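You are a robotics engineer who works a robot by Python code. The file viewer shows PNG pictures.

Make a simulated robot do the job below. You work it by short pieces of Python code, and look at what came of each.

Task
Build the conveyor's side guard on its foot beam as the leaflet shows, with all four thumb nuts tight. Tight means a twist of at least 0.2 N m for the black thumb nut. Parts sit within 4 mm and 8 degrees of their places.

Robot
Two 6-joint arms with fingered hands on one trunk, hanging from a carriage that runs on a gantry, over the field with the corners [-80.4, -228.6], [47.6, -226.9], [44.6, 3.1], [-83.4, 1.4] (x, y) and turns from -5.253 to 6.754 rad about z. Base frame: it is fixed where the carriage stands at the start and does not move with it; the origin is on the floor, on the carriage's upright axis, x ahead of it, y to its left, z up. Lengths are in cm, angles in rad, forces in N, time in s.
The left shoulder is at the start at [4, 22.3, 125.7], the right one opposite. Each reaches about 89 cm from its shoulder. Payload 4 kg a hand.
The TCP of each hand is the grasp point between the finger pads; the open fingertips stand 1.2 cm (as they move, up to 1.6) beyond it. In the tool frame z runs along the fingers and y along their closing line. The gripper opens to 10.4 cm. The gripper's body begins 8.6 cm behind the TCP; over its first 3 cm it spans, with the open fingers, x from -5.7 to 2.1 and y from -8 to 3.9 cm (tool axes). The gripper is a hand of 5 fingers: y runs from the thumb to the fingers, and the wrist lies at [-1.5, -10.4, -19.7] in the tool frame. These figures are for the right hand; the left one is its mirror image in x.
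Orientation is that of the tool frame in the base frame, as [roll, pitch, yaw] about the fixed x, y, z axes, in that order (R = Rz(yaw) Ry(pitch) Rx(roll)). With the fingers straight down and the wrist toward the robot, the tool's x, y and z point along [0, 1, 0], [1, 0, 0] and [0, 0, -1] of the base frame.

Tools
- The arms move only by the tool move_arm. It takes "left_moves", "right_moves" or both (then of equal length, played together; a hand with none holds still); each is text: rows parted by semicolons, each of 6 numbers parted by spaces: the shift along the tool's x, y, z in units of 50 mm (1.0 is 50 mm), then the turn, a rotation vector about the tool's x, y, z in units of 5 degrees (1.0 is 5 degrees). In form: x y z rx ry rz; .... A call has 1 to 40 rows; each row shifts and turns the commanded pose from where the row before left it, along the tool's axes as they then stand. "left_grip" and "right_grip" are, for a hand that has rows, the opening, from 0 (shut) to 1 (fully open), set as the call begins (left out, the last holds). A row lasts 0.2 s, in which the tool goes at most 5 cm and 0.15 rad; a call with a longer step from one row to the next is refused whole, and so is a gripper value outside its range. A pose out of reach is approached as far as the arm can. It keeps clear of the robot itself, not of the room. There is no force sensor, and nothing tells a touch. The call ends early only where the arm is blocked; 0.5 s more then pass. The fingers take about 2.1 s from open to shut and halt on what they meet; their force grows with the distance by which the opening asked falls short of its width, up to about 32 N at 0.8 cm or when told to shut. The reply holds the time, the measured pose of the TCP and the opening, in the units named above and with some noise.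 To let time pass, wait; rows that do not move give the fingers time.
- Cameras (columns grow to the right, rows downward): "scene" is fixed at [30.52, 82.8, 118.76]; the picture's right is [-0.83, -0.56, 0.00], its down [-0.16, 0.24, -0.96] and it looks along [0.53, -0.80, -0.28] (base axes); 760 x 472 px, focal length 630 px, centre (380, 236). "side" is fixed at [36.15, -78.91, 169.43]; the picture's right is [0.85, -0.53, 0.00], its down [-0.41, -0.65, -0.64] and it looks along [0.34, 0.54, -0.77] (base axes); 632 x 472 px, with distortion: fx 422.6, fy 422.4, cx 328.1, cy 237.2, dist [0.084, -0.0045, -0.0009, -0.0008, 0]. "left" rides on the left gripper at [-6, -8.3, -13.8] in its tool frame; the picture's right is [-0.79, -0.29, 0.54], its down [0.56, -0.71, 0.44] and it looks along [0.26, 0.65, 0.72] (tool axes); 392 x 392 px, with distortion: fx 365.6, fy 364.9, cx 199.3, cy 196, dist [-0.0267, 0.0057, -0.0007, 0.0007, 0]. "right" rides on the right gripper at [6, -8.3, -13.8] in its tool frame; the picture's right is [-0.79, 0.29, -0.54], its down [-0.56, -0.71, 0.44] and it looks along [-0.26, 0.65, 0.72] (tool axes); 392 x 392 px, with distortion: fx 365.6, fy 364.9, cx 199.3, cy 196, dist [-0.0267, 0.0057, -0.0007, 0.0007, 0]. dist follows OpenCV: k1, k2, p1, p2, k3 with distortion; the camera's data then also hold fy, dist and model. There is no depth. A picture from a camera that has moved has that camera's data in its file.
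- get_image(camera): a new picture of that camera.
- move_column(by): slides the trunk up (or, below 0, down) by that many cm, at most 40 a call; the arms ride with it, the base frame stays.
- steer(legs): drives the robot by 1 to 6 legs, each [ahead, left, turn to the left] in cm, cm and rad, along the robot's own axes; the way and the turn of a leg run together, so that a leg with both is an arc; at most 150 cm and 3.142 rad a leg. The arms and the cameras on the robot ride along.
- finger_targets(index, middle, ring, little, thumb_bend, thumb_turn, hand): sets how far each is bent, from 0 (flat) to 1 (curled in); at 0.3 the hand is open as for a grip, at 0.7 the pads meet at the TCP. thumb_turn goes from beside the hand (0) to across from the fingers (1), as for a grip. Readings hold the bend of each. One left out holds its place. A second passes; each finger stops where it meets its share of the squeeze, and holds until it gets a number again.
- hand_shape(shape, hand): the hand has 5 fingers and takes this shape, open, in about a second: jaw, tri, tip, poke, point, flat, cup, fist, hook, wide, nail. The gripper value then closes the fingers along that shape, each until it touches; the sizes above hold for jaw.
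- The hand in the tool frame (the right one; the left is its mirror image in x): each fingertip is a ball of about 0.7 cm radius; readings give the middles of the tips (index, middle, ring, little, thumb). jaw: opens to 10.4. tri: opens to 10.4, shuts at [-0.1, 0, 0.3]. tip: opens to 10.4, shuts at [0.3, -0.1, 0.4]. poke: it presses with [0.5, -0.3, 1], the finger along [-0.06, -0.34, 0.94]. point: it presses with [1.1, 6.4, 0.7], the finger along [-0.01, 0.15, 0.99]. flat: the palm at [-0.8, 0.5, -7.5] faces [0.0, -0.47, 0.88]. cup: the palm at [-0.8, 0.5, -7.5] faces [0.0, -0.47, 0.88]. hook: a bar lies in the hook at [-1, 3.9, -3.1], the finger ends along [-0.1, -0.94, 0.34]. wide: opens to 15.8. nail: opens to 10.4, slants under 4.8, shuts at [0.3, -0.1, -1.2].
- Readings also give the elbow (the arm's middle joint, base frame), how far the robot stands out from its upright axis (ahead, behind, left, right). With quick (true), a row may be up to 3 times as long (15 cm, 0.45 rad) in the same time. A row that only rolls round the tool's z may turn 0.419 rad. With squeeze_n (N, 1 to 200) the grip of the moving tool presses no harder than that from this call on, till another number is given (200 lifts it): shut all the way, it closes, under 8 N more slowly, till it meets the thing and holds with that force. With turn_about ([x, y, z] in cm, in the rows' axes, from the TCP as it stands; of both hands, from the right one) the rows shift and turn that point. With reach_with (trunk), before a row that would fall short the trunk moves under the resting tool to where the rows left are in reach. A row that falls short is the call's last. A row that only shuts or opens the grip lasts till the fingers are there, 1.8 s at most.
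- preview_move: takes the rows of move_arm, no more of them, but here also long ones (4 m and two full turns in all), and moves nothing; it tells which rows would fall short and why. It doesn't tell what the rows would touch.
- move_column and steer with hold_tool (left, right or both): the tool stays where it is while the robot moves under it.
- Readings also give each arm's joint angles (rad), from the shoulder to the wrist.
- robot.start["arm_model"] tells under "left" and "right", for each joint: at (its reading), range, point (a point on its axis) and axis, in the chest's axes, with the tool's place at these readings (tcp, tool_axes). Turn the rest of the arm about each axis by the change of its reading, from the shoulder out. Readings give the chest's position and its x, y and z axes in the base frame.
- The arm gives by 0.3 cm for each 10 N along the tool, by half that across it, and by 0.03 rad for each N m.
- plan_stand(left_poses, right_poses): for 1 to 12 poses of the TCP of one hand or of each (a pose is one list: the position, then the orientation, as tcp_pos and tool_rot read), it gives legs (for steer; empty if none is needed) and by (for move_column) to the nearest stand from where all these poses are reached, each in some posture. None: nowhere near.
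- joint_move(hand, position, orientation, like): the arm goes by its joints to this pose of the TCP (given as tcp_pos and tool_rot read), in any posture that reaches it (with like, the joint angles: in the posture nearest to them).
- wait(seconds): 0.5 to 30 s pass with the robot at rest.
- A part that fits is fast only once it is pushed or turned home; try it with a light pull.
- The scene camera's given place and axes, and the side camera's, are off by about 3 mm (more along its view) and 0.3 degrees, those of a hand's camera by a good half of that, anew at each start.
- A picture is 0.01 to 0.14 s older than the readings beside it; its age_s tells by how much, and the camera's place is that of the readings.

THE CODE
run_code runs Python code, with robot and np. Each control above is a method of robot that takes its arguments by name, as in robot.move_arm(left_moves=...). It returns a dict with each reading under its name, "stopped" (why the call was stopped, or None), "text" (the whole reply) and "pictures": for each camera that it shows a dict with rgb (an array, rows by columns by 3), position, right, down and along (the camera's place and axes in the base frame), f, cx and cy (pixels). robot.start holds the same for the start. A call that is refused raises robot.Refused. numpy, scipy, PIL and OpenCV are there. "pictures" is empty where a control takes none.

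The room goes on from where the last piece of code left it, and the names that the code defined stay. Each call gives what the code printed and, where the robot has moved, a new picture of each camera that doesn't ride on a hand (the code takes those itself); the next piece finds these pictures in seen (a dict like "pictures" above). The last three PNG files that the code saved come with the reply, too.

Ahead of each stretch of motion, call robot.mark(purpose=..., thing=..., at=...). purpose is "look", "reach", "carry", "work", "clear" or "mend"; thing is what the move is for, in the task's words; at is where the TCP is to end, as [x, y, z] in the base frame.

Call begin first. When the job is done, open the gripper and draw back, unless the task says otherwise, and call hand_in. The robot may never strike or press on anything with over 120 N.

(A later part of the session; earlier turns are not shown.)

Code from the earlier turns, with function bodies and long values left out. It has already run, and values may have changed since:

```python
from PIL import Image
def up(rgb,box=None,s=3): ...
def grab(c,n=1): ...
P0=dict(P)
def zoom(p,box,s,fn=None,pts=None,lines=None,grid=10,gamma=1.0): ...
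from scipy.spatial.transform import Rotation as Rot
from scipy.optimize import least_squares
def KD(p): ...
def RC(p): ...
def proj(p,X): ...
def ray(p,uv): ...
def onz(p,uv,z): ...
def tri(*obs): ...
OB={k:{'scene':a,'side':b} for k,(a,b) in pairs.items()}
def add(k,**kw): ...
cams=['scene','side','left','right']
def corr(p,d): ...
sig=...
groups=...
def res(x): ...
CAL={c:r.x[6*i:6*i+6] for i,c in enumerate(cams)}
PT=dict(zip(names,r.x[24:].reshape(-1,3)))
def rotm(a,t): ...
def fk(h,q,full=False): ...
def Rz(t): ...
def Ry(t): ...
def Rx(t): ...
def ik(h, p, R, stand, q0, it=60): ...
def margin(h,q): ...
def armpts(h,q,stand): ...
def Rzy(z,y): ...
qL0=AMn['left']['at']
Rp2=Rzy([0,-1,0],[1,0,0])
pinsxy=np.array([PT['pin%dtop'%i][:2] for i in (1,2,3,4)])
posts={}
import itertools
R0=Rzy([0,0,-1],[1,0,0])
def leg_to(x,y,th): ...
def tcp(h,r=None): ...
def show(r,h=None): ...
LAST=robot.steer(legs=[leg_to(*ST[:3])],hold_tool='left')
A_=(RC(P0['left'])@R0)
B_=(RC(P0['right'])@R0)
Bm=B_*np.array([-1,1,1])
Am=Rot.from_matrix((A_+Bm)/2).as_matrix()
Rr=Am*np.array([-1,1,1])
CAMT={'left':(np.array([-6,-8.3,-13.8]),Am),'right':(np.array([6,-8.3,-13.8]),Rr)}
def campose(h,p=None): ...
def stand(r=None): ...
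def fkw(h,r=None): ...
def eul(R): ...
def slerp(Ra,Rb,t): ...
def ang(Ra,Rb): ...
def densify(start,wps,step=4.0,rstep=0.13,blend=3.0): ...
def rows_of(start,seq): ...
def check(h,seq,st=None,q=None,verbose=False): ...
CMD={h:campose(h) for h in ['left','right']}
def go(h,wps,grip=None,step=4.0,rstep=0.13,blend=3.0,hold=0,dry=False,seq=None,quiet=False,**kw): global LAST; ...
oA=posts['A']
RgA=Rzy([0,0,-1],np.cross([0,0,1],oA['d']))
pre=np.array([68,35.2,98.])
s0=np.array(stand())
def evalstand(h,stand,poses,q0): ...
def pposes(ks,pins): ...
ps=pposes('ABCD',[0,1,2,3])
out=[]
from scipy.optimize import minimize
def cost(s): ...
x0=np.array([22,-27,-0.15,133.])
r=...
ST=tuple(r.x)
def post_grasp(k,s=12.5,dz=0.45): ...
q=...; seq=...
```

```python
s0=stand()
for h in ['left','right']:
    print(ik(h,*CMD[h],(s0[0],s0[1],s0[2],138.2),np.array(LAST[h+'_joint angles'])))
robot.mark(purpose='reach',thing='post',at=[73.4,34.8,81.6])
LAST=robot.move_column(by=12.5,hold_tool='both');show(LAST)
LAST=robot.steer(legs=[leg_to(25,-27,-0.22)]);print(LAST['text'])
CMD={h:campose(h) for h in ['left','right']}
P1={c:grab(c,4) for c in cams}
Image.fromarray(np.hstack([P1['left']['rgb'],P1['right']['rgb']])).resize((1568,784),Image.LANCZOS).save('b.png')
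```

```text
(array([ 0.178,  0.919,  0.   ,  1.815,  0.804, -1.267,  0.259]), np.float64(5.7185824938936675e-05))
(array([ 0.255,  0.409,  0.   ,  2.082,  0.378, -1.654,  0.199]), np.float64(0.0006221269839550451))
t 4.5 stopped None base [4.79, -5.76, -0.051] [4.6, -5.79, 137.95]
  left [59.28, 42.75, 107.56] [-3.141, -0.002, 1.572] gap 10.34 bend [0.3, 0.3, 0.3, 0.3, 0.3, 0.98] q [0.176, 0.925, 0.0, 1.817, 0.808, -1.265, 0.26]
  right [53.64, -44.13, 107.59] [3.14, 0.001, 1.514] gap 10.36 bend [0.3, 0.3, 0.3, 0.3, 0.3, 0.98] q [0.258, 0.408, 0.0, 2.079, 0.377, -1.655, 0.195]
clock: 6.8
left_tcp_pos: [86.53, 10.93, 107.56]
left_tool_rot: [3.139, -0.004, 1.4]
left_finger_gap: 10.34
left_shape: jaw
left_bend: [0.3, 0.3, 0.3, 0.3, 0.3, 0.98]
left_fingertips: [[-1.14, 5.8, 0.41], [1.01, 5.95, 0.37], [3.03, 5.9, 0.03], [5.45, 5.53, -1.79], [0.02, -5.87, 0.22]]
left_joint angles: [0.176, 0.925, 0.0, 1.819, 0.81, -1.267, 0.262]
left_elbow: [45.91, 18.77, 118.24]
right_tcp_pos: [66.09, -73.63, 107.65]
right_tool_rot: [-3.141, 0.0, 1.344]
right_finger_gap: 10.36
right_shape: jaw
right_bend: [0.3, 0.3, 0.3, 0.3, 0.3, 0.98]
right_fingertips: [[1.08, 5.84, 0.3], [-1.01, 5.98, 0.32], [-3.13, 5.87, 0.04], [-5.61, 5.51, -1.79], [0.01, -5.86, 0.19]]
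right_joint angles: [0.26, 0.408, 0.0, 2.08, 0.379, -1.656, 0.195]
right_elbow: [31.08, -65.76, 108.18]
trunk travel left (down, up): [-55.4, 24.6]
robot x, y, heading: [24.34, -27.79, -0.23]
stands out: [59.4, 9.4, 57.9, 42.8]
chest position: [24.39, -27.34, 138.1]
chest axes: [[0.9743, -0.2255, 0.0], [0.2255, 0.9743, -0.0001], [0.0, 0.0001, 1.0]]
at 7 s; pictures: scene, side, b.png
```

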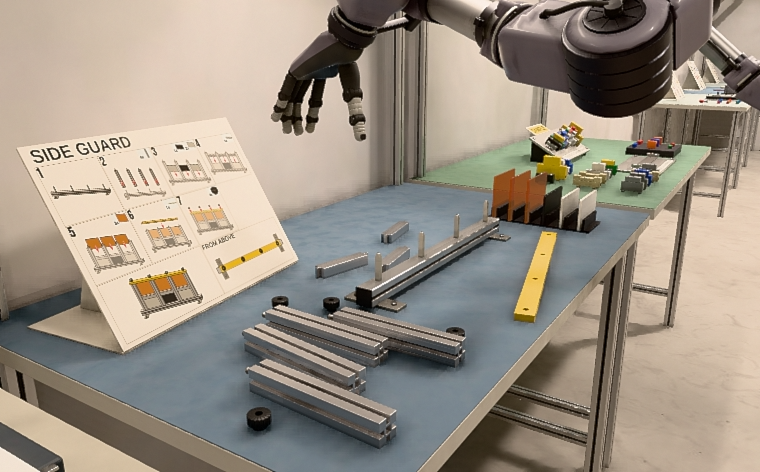

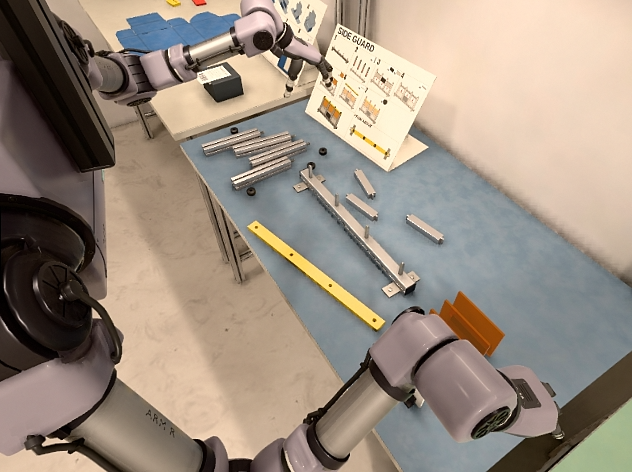

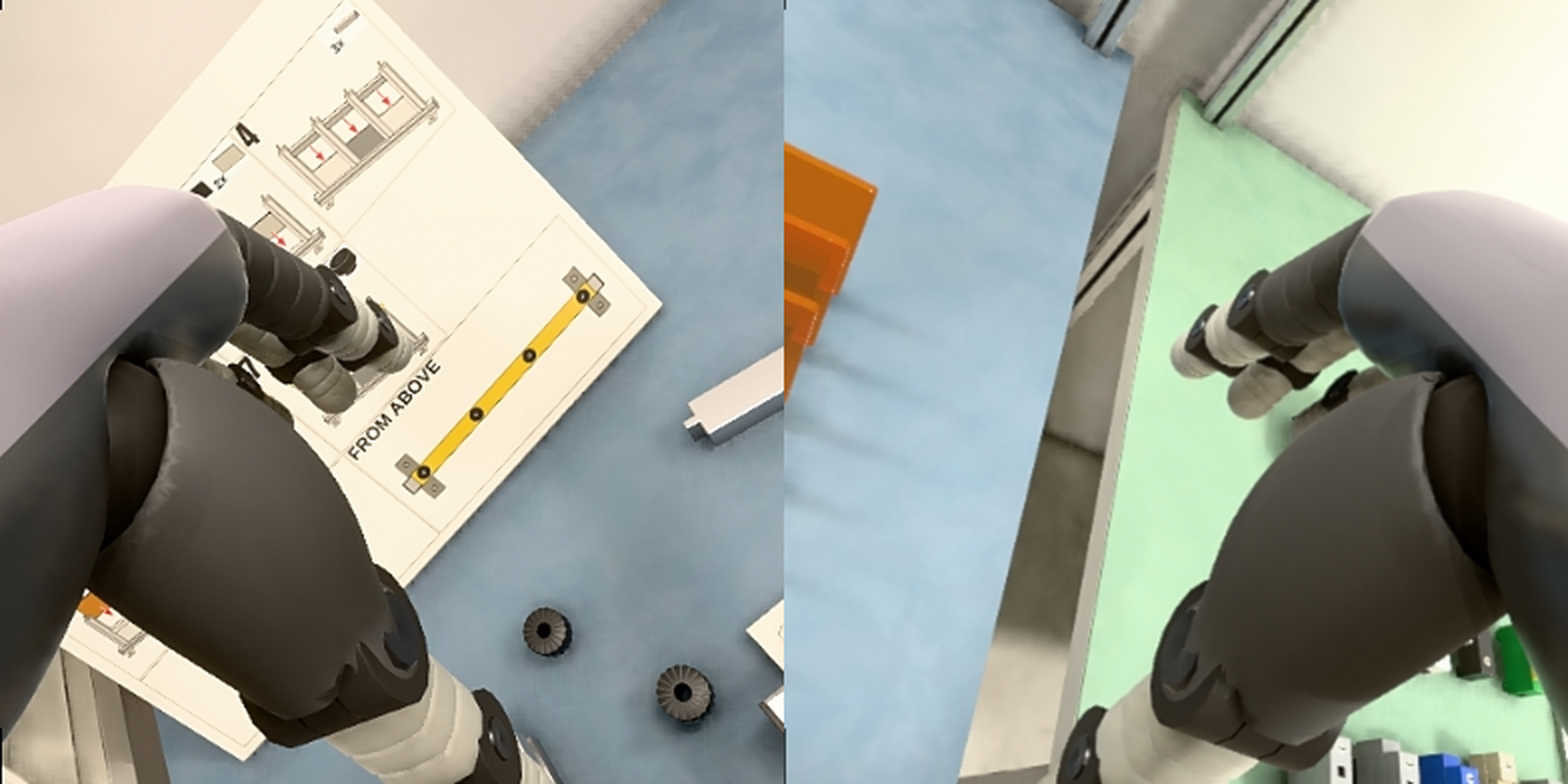

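```python
pA,RA=post_grasp('A',12.8,0.3)
robot.mark(purpose='reach',thing='post',at=pA.tolist())
wps=[(np.array([79,26,97.]),slerp(CMD['left'][1],RA,0.7)),(pA+[0,0,8],RA),(pA+[0,0,4],RA,2.0)]
seq=go('left',wps,dry=True)
pv=robot.preview_move(left_moves=rows_of(CMD['left'],seq))['text'];print(pv)
if 'every row is in reach' in pv:
    go('left',wps,grip=0.40,hold=1)
    print(LAST['left_fingertips'])
    P2={c:grab(c,4) for c in ['scene','side','left']}
    zoom(P2['left'],(0,0,392,392),3,'a.png',grid=20)
    zoom(P2['scene'],(200,200,480,460),4,'b.png',grid=20)
```

```text
check left rows 15 margin 0.64 err 0.00 maxdq 0.16 elbow z 113 qend [ 0.04  0.73  0.    1.12  0.09 -1.25  1.65]
every row is in reach
left fingertips at the last pose, as now bent (base frame): [[75.2, 40.6, 85.2], [73.1, 40.8, 85.1], [71.0, 40.9, 85.5], [68.6, 40.6, 87.3], [73.5, 28.9, 85.3]]
check left rows 16 margin 0.64 err 0.00 maxdq 0.16 elbow z 113 qend [ 0.04  0.73  0.    1.12  0.09 -1.25  1.65]
left t 11.0 at [73.81 34.7  85.47] err [ 0.07 -0.05  0.02] rot err [ 0.    -0.002 -0.   ] gap 3.98 bend [0.54, 0.54, 0.54, 0.54, 0.55, 1.0] chest z 138.1
[[-0.79, 2.75, 0.4], [1.04, 2.78, 0.37], [2.86, 2.78, 0.03], [4.86, 2.91, -1.2], [-0.01, -2.97, 0.29]]
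at 11 s; pictures: scene, side, a.png, b.png
```

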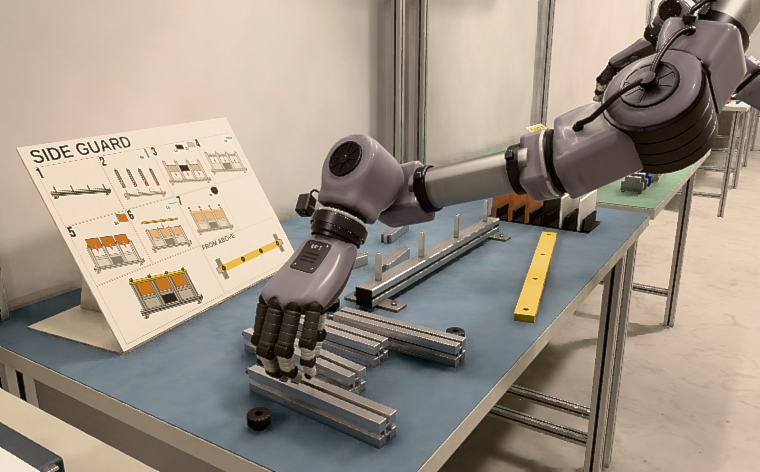

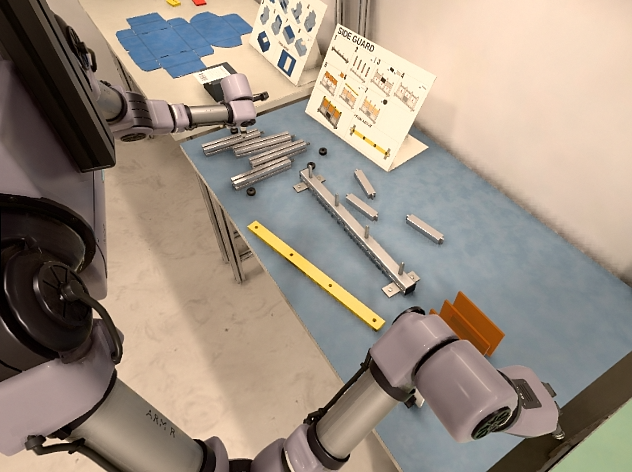

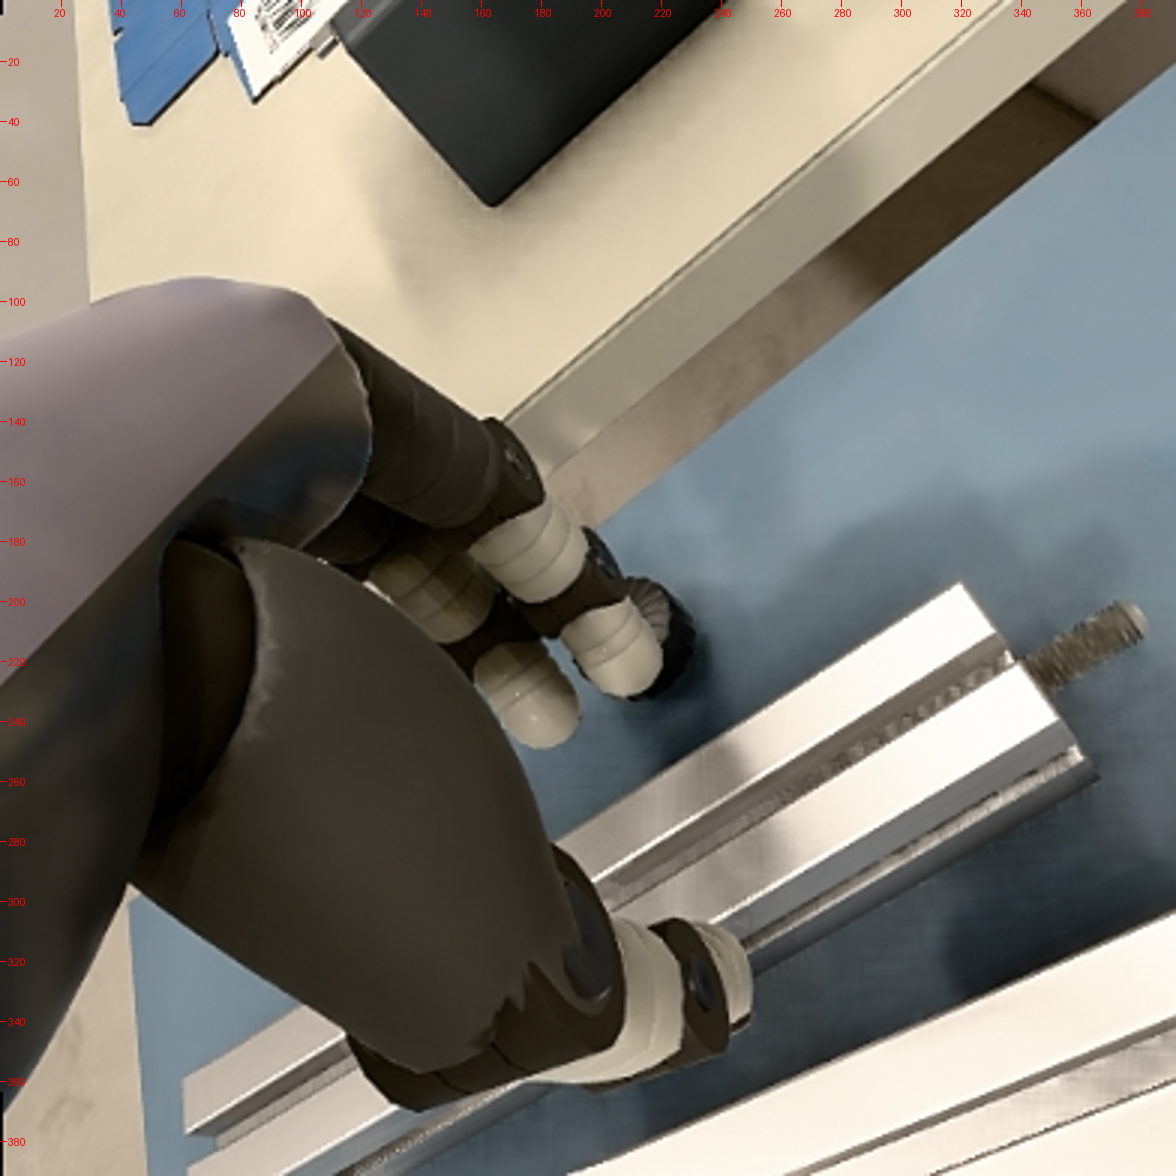

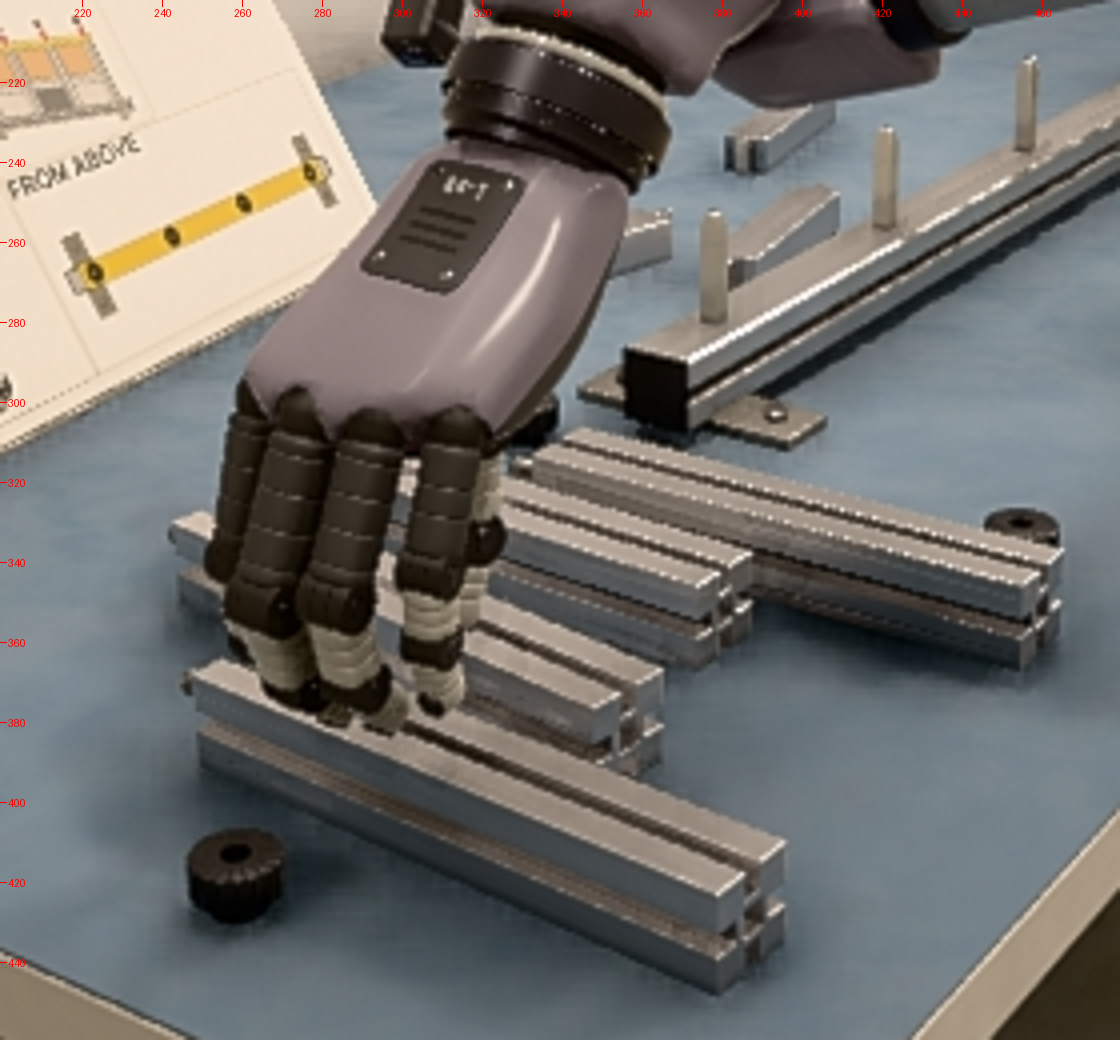

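```python
def toolcam(h,d=None):
    p=dict(P0[h]);p['position']=CAMT[h][0].astype(float);p['right'],p['down'],p['along']=CAMT[h][1]
    return corr(p,d) if d is not None else p
tc=toolcam('left')
def onx(p,uv,x,ax=0):
    d=ray(p,uv);return p['position']+d*(x-p['position'][ax])/d[ax]
for nm,uv,x in [('thumb IP',(233.5,327.8),-0.85),('thumb MCP',(194.5,312.8),-1.1),('index DIP',(198.8,183.5),-1.65),('index PIP',(170.5,151.8),-1.9)]:
    print(nm,onx(tc,uv,x))
print(proj(tc,LAST['left_fingertips']))
def C(p,c): return corr(p,CAL[c])
pl=C(P2['left'],'left')
for nm,uv in [('Afp',(319.7,193.2)),('Afm',(353.3,239.5)),('Anp',(60.3,358.5)),('slot1',(332.3,210)),('slot2',(339.3,220))]:
    print(nm,onz(pl,uv,82.65),PT.get(nm))
print('stud tip',onz(pl,(379,204),81.15))
print('B edge',onz(pl,(391,303.5),82.65),onz(pl,(190,390),82.65))
zoom(P2['left'],(270,170,392,280),10,'a.png',grid=10)
```

```text
thumb IP [-0.85  -3.463 -1.435]
thumb MCP [-1.1   -3.666 -4.477]
index DIP [-1.65   3.888 -1.018]
index PIP [-1.9    3.986 -3.648]
[[207.072 220.953]
 [178.889 239.155]
 [148.653 254.962]
 [104.46  265.091]
 [232.645 333.225]]
Afp [80.092 36.307 82.65 ] [80.275 35.926 82.663]
Afm [79.95 33.26 82.65] [80.115 32.92  82.647]
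Anp [60.818 37.33  82.65 ] [61.032 36.925 82.641]
slot1 [80.051 35.111 82.65 ] None
slot2 [80.011 34.459 82.65 ] None
stud tip [82.067 34.725 81.15 ]
B edge [79.53  30.116 82.65 ] [69.417 31.38  82.65 ]
at 11 s; pictures: a.png
```

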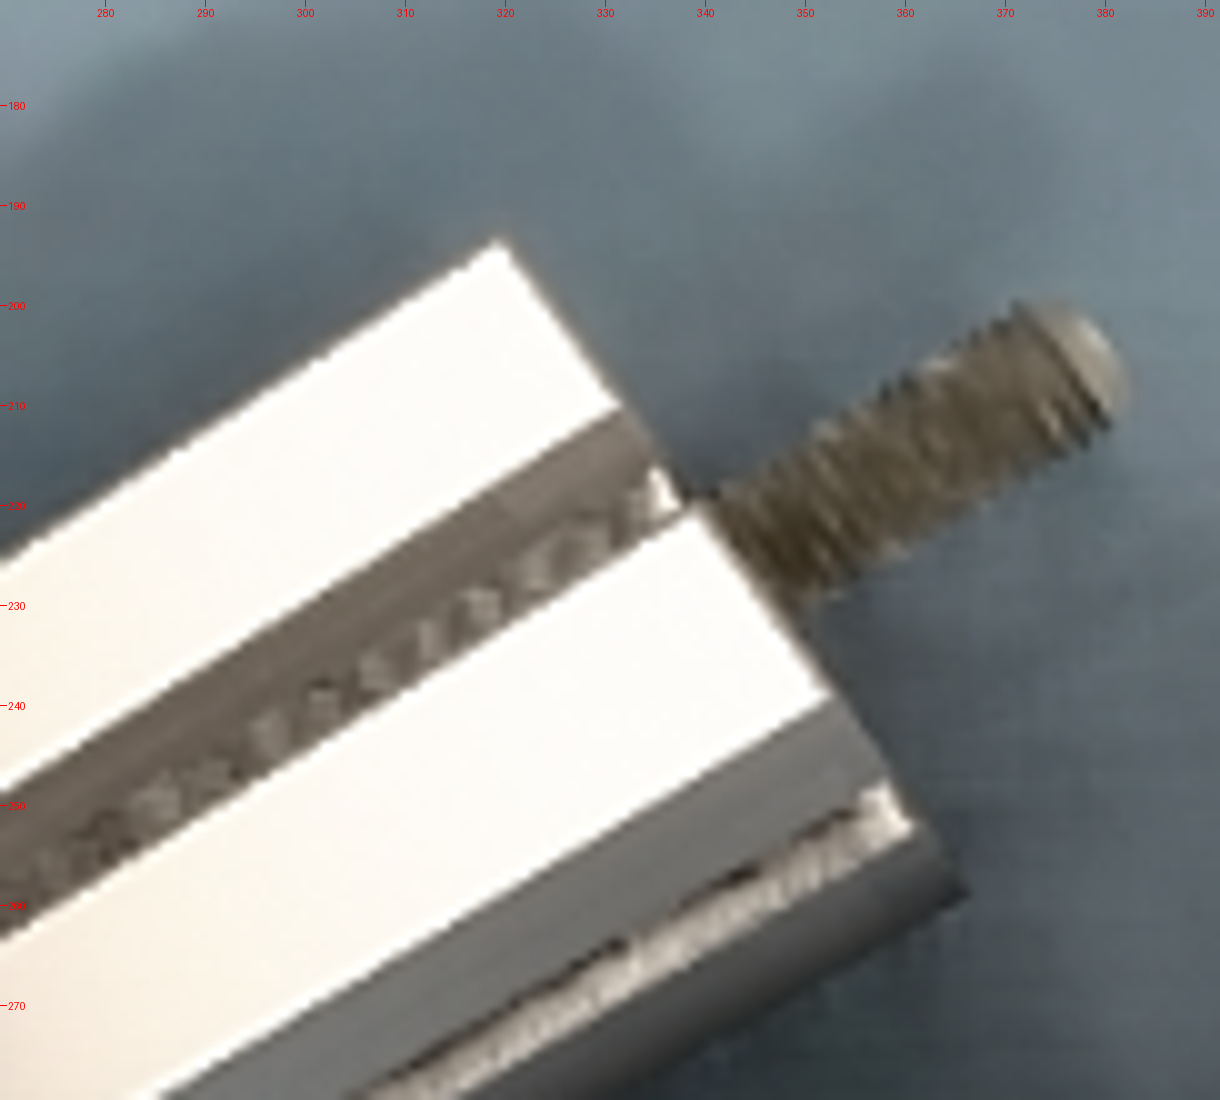

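```python
a=zoom(P1['left'],(250,130,392,392),5,grid=10)
b=zoom(P1['right'],(0,60,80,200),5,grid=10)
c=zoom(P2['left'],(150,190,230,260),8,grid=10,pts=proj(tc,LAST['left_fingertips']))
def mosaic(ims,fn,cols=None):
    if cols is None: cols=len(ims)
    rows=[ims[i:i+cols] for i in range(0,len(ims),cols)]
    W=max(sum(i.width for i in r)+4*len(r) for r in rows);H=sum(max(i.height for i in r)+4 for r in rows)
    M=Image.new('RGB',(W,H));y=0
    for r in rows:
        x=0
        for i in r: M.paste(i,(x,y));x+=i.width+4
        y+=max(i.height for i in r)+4
    M.save(fn)
mosaic([a,b],'a.png')
def tipsW(h,r,pose=None):
    p,R=pose or tcp(h,r);return np.array(r[h+'_fingertips'])@R.T+p
t0=tipsW('left',robot.start,(np.array([59.22,42.4,107.6]),R0))
d=zoom(P0['scene'],(240,150,320,215),8,grid=10,pts=proj(C(P0['scene'],'scene'),t0))
e=zoom(P0['scene'],(395,170,450,225),8,grid=10,pts=proj(C(P0['scene'],'scene'),t0))
t1=tipsW('right',robot.start,(np.array([50.95,-35.67,107.7]),R0))
f=zoom(P0['side'],(225,250,325,295),10,grid=10,pts=proj(C(P0['side'],'side'),t1))
mosaic([c,d,e,f],'b.png',2)
print(proj(C(P0['scene'],'scene'),t0),proj(C(P0['side'],'side'),t1))
```

```text
[[312.801 186.544]
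 [295.208 190.392]
 [279.227 190.897]
 [260.498 174.188]
 [422.946 204.54 ]] [[293.974 250.401]
 [300.259 257.717]
 [305.542 264.976]
 [310.576 269.442]
 [238.314 282.518]]
at 11 s; pictures: a.png, b.png
```

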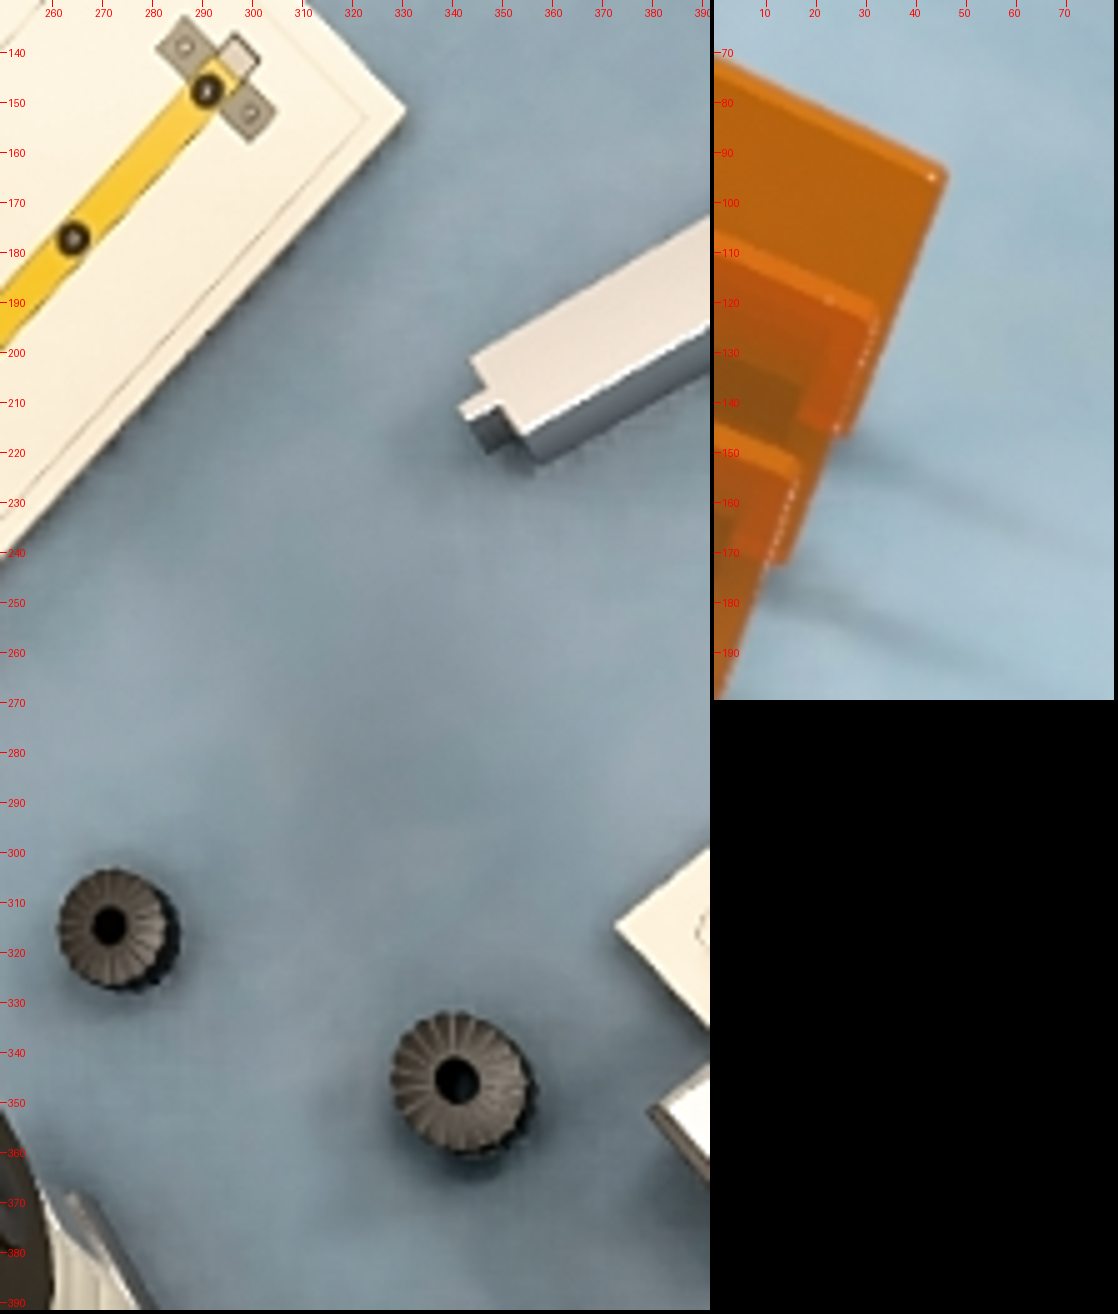

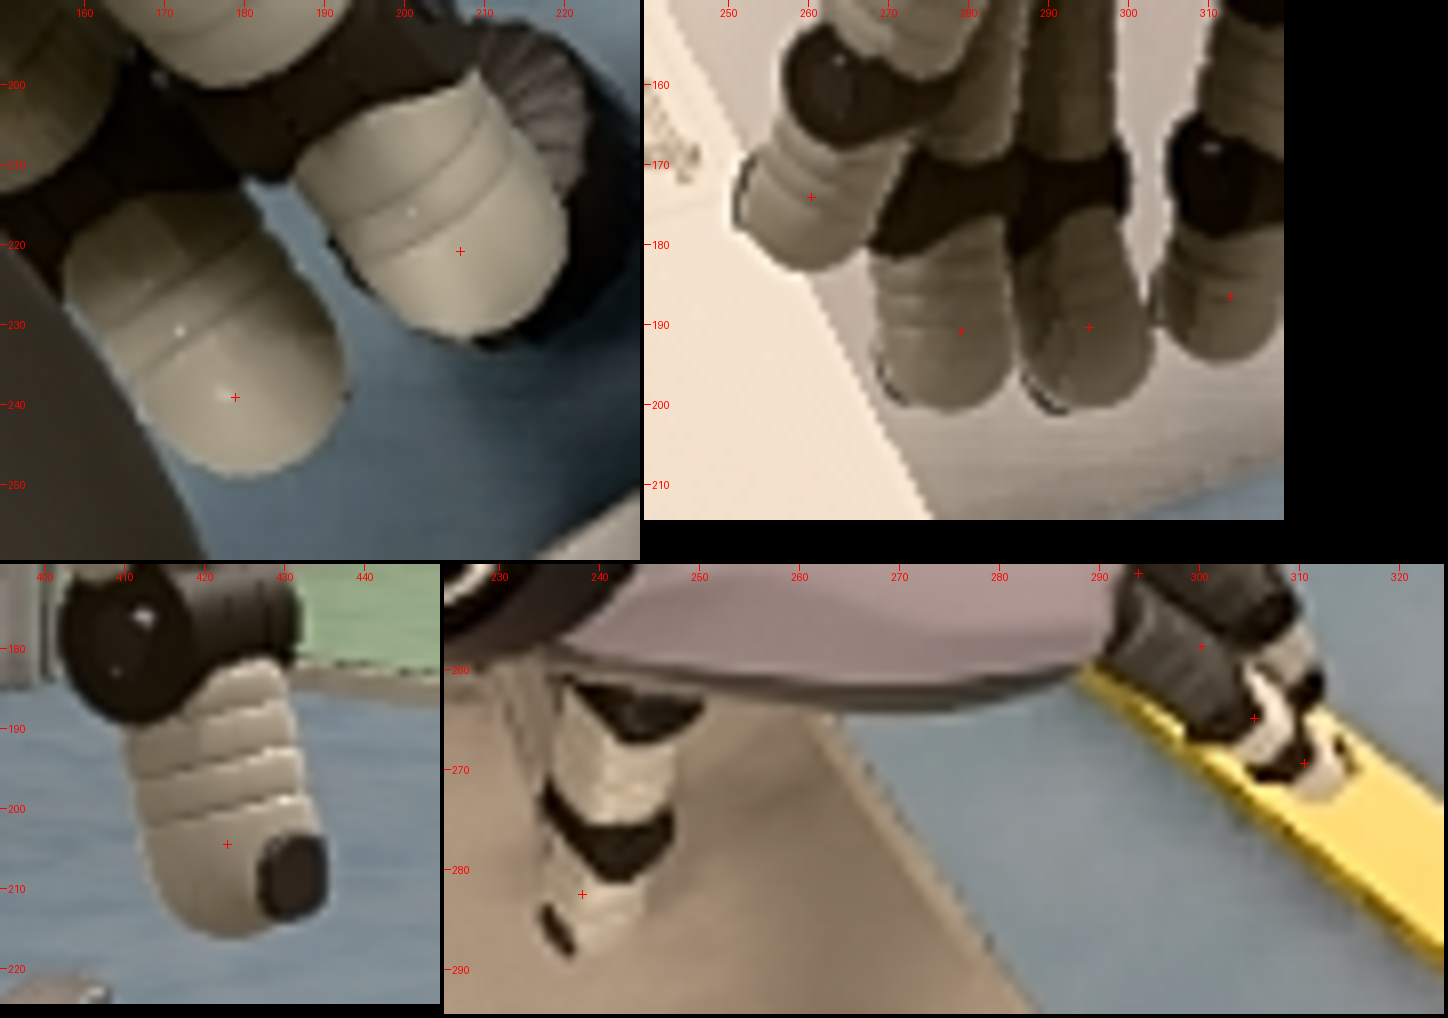

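```python
IM={'scene':('scene',P0['scene']),'side':('side',P0['side']),'left':('left',P0['left']),'right':('right',P0['right']),'L1':('left',P1['left']),'R1':('right',P1['right']),'L2':('left',P2['left'])}
add('nutB',L1=(271.3,314.5));add('nutC',L1=(340.8,345.7));add('b1pf',L1=(343,201.5));add('b1pn',L1=(354.3,216.5));add('leafBR',L1=(331,151.5))
add('O3m',R1=(46,93.5));add('O2m',R1=(32,121));add('O1m',R1=(16.3,152.7))
add('Afp',L2=(319.3,193.3));add('Afm',L2=(352.6,239));add('Anp',L2=(60.3,358.5))
FIX=[('scene',t0[0],(311.5,186.8),1.2),('scene',t0[1],(294.8,192),1.2),('scene',t0[2],(277,192.3),1.2),('scene',t0[3],(260,175),1.2),('scene',t0[4],(423,206.3),1.2),('side',t1[3],(311.8,270.3),.8),('side',t1[4],(239.6,283.8),.8)]
TOOLOBS=[('left',np.array(LAST['left_fingertips'][0]),(207,218.5),1.5),('left',np.array(LAST['left_fingertips'][1]),(179.1,235.3),1.5)]
DIST=[('pin1top','pin2top',14,.03),('pin2top','pin3top',14,.03),('pin3top','pin4top',14,.03)]+[(k+'fp',k+'fm',3.02,.03) for k in 'ABCD']
def projf(p,X):
    Xc=(np.atleast_2d(X)-p['position'])@RC(p).T
    x=Xc[:,0]/Xc[:,2];y=Xc[:,1]/Xc[:,2];k1,k2,p1,p2,k3=p.get('dist',np.zeros(5));r2=x*x+y*y;f=1+k1*r2+k2*r2*r2
    xd=x*f+2*p1*x*y+p2*(r2+2*x*x);yd=y*f+p1*(r2+2*y*y)+2*p2*x*y
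    return np.column_stack([p['f']*xd+p['cx']-0.5,p.get('fy',p['f'])*yd+p['cy']-0.5])
proj=projf
def bundle(verbose=True):
    global CAL,PT,IMC
    names=list(OB);hi=[k for k in IM if IM[k][0] in('left','right')]
    X0=np.array([PT[k] if k in PT else tri(*[(C(IM[c][1],IM[c][0]),uv) for c,uv in OB[k].items()])[0] for k in names])
    n0=24+6*len(hi)
    ob={c:([i for i,k in enumerate(names) if c in OB[k]],np.array([OB[k][c] for k in names if c in OB[k]])) for c in IM}
    def camsof(x):
        cal={c:x[6*i:6*i+6] for i,c in enumerate(cams)};Cs={}
        for k,(c,p) in IM.items():
            q=corr(p,cal[c])
            if k in hi: j=24+6*hi.index(k);q=corr(q,x[j:j+6])
            Cs[k]=q
        return cal,Cs
    def res(x):
        cal,Cs=camsof(x);X=x[n0:].reshape(-1,3);out=[]
        for c,(idx,uv) in ob.items():
            if len(idx): out.append(((proj(Cs[c],X[idx])-uv)/0.35).ravel())
        for c in cams: out.append(cal[c]/sig[c])
        out.append((x[24:n0].reshape(-1,6)/([.05]*3+[.001]*3)).ravel())
        for g in groups:
            z=X[[names.index(k) for k in g],2]; out.append((z-z.mean())/0.03)
        for c,Xw,uv,s in FIX: out.append((proj(Cs[c],Xw)[0]-uv)/s)
        for h,Xt,uv,s in TOOLOBS: out.append((proj(toolcam(h,cal[h]),Xt)[0]-uv)/s)
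        for a,b,d,s in DIST: out.append([(np.linalg.norm(X[names.index(a)]-X[names.index(b)])-d)/s])
        return np.concatenate(out)
    r=least_squares(res,np.r_[np.concatenate([CAL[c] for c in cams]),np.zeros(6*len(hi)),X0.ravel()],loss='soft_l1',f_scale=2,max_nfev=30)
    CAL,IMC=camsof(r.x);PT=dict(zip(names,r.x[n0:].reshape(-1,3)))
    for c in cams: print(c,CAL[c][:3],np.degrees(CAL[c][3:]))
    for i,k in enumerate(hi): print(k,r.x[24+6*i:30+6*i])
    print('cost',r.cost)
    for k in names:
        e=[(c,(proj(IMC[c],PT[k])[0]-uv).round(1).tolist()) for c,uv in OB[k].items()]
        if verbose or max(np.abs(v).max() for c,v in e)>0.8: print(k,PT[k],e)
    print('fix',[(proj(IMC[c],Xw)[0]-uv).round(1).tolist() for c,Xw,uv,s in FIX],[(proj(toolcam(h,CAL[h]),Xt)[0]-uv).round(1).tolist() for h,Xt,uv,s in TOOLOBS])
bundle(False)
for k in ['pin1top','pin2top','pin3top','pin4top','Afp','Afm','Anp','Anm','Bfp','Bnp','nutA','foot1a','W1p','b2pn']: print(k,PT[k])
```

```text
scene [ 0.059 -0.078 -0.18 ] [ 0.104 -0.222 -0.129]
side [-0.112 -0.158  0.201] [-0.077  0.06  -0.065]
left [ 0.001  0.146 -0.331] [0.001 0.041 0.025]
right [-0.011 -0.025  0.063] [0.104 0.161 0.441]
left [-0.015  0.028  0.006  0.     0.    -0.   ]
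right [-0.01  -0.028 -0.007 -0.     0.     0.   ]
L1 [-0.001 -0.021  0.003 -0.    -0.     0.   ]
R1 [ 0.009  0.026  0.009  0.    -0.     0.   ]
L2 [ 0.006  0.014 -0.021  0.    -0.     0.   ]
cost 49.64248524570865
Anp [60.832 37.058 82.85 ] [('scene', [0.0, -0.1]), ('left', [-0.3, 0.0]), ('side', [-0.3, 0.9]), ('L2', [0.0, 0.1])]
fix [[0.5, 0.8], [-0.4, -0.6], [1.4, -0.3], [-0.3, 0.3], [-1.2, -0.5], [-0.1, 0.2], [-0.3, -0.3]] [[0.2, -0.8], [0.3, 0.4]]
pin1top [82.554  4.674 88.152]
pin2top [82.786 -9.319 88.155]
pin3top [ 82.857 -23.311  88.152]
pin4top [ 83.08  -37.295  88.147]
Afp [80.004 36.073 82.866]
Afm [79.87  33.07  82.851]
Anp [60.832 37.058 82.85 ]
Anm [60.69  34.042 82.857]
Bfp [87.992 28.946 82.841]
Bnp [68.969 31.246 82.848]
nutA [73.779 40.867 81.581]
foot1a [77.6    4.152 80.252]
W1p [ 67.428 -51.503  87.358]
b2pn [87.728 -6.578 81.755]
at 11 s; pictures: none, as the robot has not moved
```

```python
TZ=79.85
def upd_posts():
    for k in 'ABCD':
        f=(PT[k+'fp']+PT[k+'fm'])/2;n=(PT[k+'np']+PT[k+'nm'])/2;d=(f-n);d[2]=0;d/=np.linalg.norm(d)
        posts[k]=dict(n=np.r_[n[:2],TZ+1.5],d=d)
upd_posts();pinsxy=np.array([PT['pin%dtop'%i][:2] for i in (1,2,3,4)])
pA,RA=post_grasp('A',12.9,0.3);print(pA)
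go('left',[(pA+[0,0.22,2.5],RA),(pA+[0,0.22,0],RA)],step=1.5,hold=1)
Pa=grab('left',2)
go('left',[(pA+[0,0.08,0],RA)],grip=0.0,hold=4)
print(LAST['left_fingertips'])
Pb=grab('left',3)
mosaic([zoom(Pa,(0,0,392,392),2,grid=0),zoom(Pb,(0,0,392,392),2,grid=0)],'a.png')
```

```text
[73.644 34.892 81.65 ]
check left rows 4 margin 0.80 err 0.00 maxdq 0.07 elbow z 111 qend [ 0.12  0.66  0.    0.92  0.01 -1.12  1.63]
left t 12.1 at [73.66 34.96 81.67] err [ 0.01 -0.16  0.02] rot err [-0.002 -0.001 -0.004] gap 3.98 bend [0.54, 0.54, 0.54, 0.54, 0.55, 1.0] chest z 138.1
check left rows 5 margin 0.88 err 0.00 maxdq 0.01 elbow z 111 qend [ 0.12  0.66  0.    0.92  0.01 -1.12  1.63]
left t 13.5 at [73.85 35.02 81.86] err [0.2  0.05 0.21] rot err [ 0.001 -0.006 -0.004] gap 2.02 bend [0.62, 0.63, 0.62, 0.64, 0.61, 1.0] chest z 138.1
[[-0.71, 1.76, 0.35], [0.98, 1.72, 0.34], [2.68, 1.73, 0.09], [4.7, 1.57, -1.16], [0.04, -1.88, 0.35]]
at 13 s; pictures: scene, side, a.png
```

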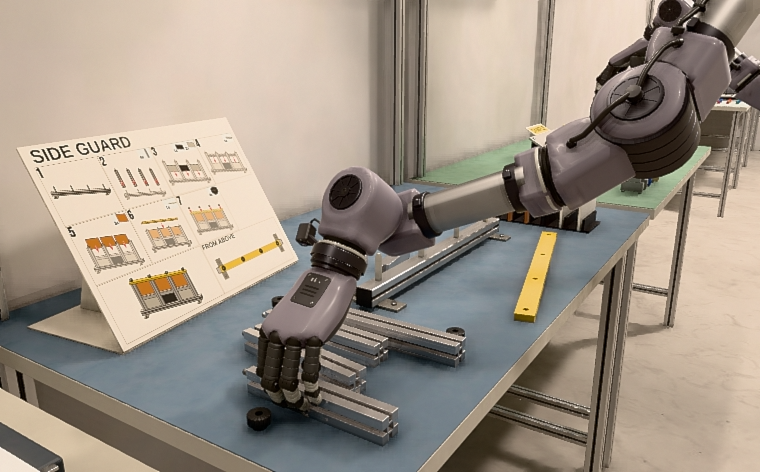

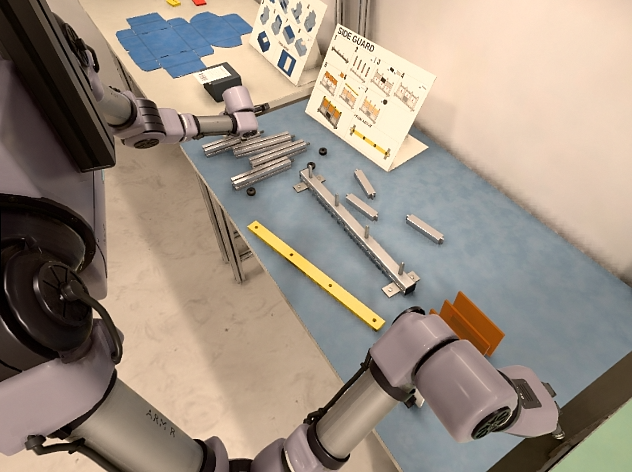

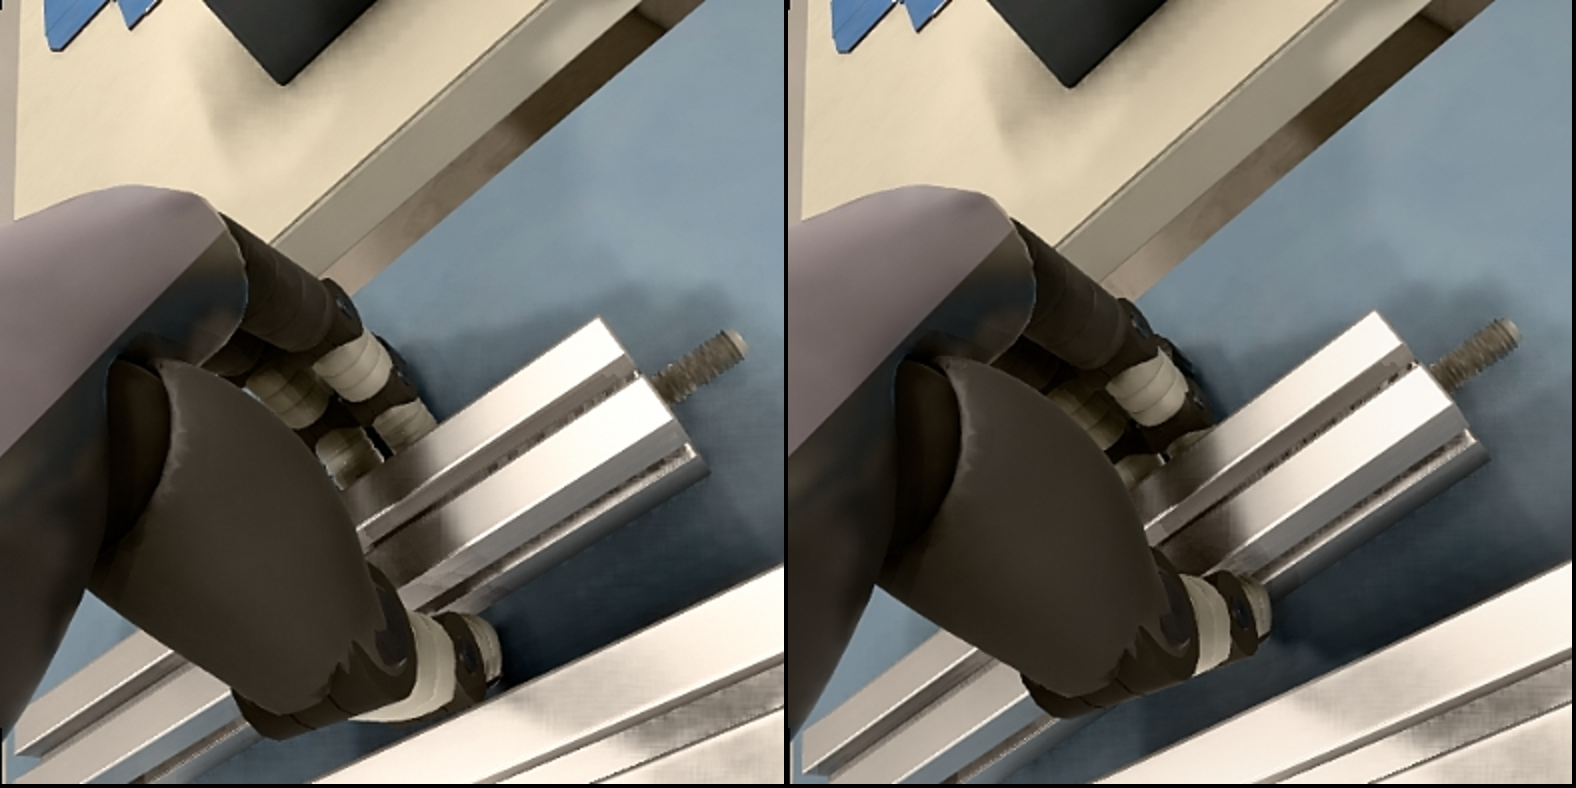

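```python
robot.mark(purpose='carry',thing='post',at=[*pinsxy[3].tolist(),96.2])
go('left',[(CMD['left'][0]+[0,0,2],RA,1.0),(CMD['left'][0]+[0,0,8],RA,3)])
print(LAST['left_fingertips'])
P3={c:grab(c,4) for c in ['scene','side','left']}
zoom(P3['left'],(0,0,392,392),3,'a.png',grid=20)
zoom(P3['scene'],(200,200,480,460),4,'b.png',grid=20)
```

```text
check left rows 4 margin 0.65 err 0.00 maxdq 0.12 elbow z 112 qend [-0.04  0.83  0.    1.28  0.2  -1.36  1.68]
left t 14.8 at [73.72 34.86 89.56] err [ 0.08 -0.11 -0.09] rot err [ 0.001 -0.004 -0.002] gap 1.87 bend [0.62, 0.62, 0.62, 0.64, 0.61, 1.0] chest z 138.09
[[-0.73, 1.7, 0.33], [0.98, 1.72, 0.34], [2.68, 1.73, 0.09], [4.7, 1.57, -1.16], [-0.17, -1.81, 0.32]]
at 15 s; pictures: scene, side, a.png, b.png
```

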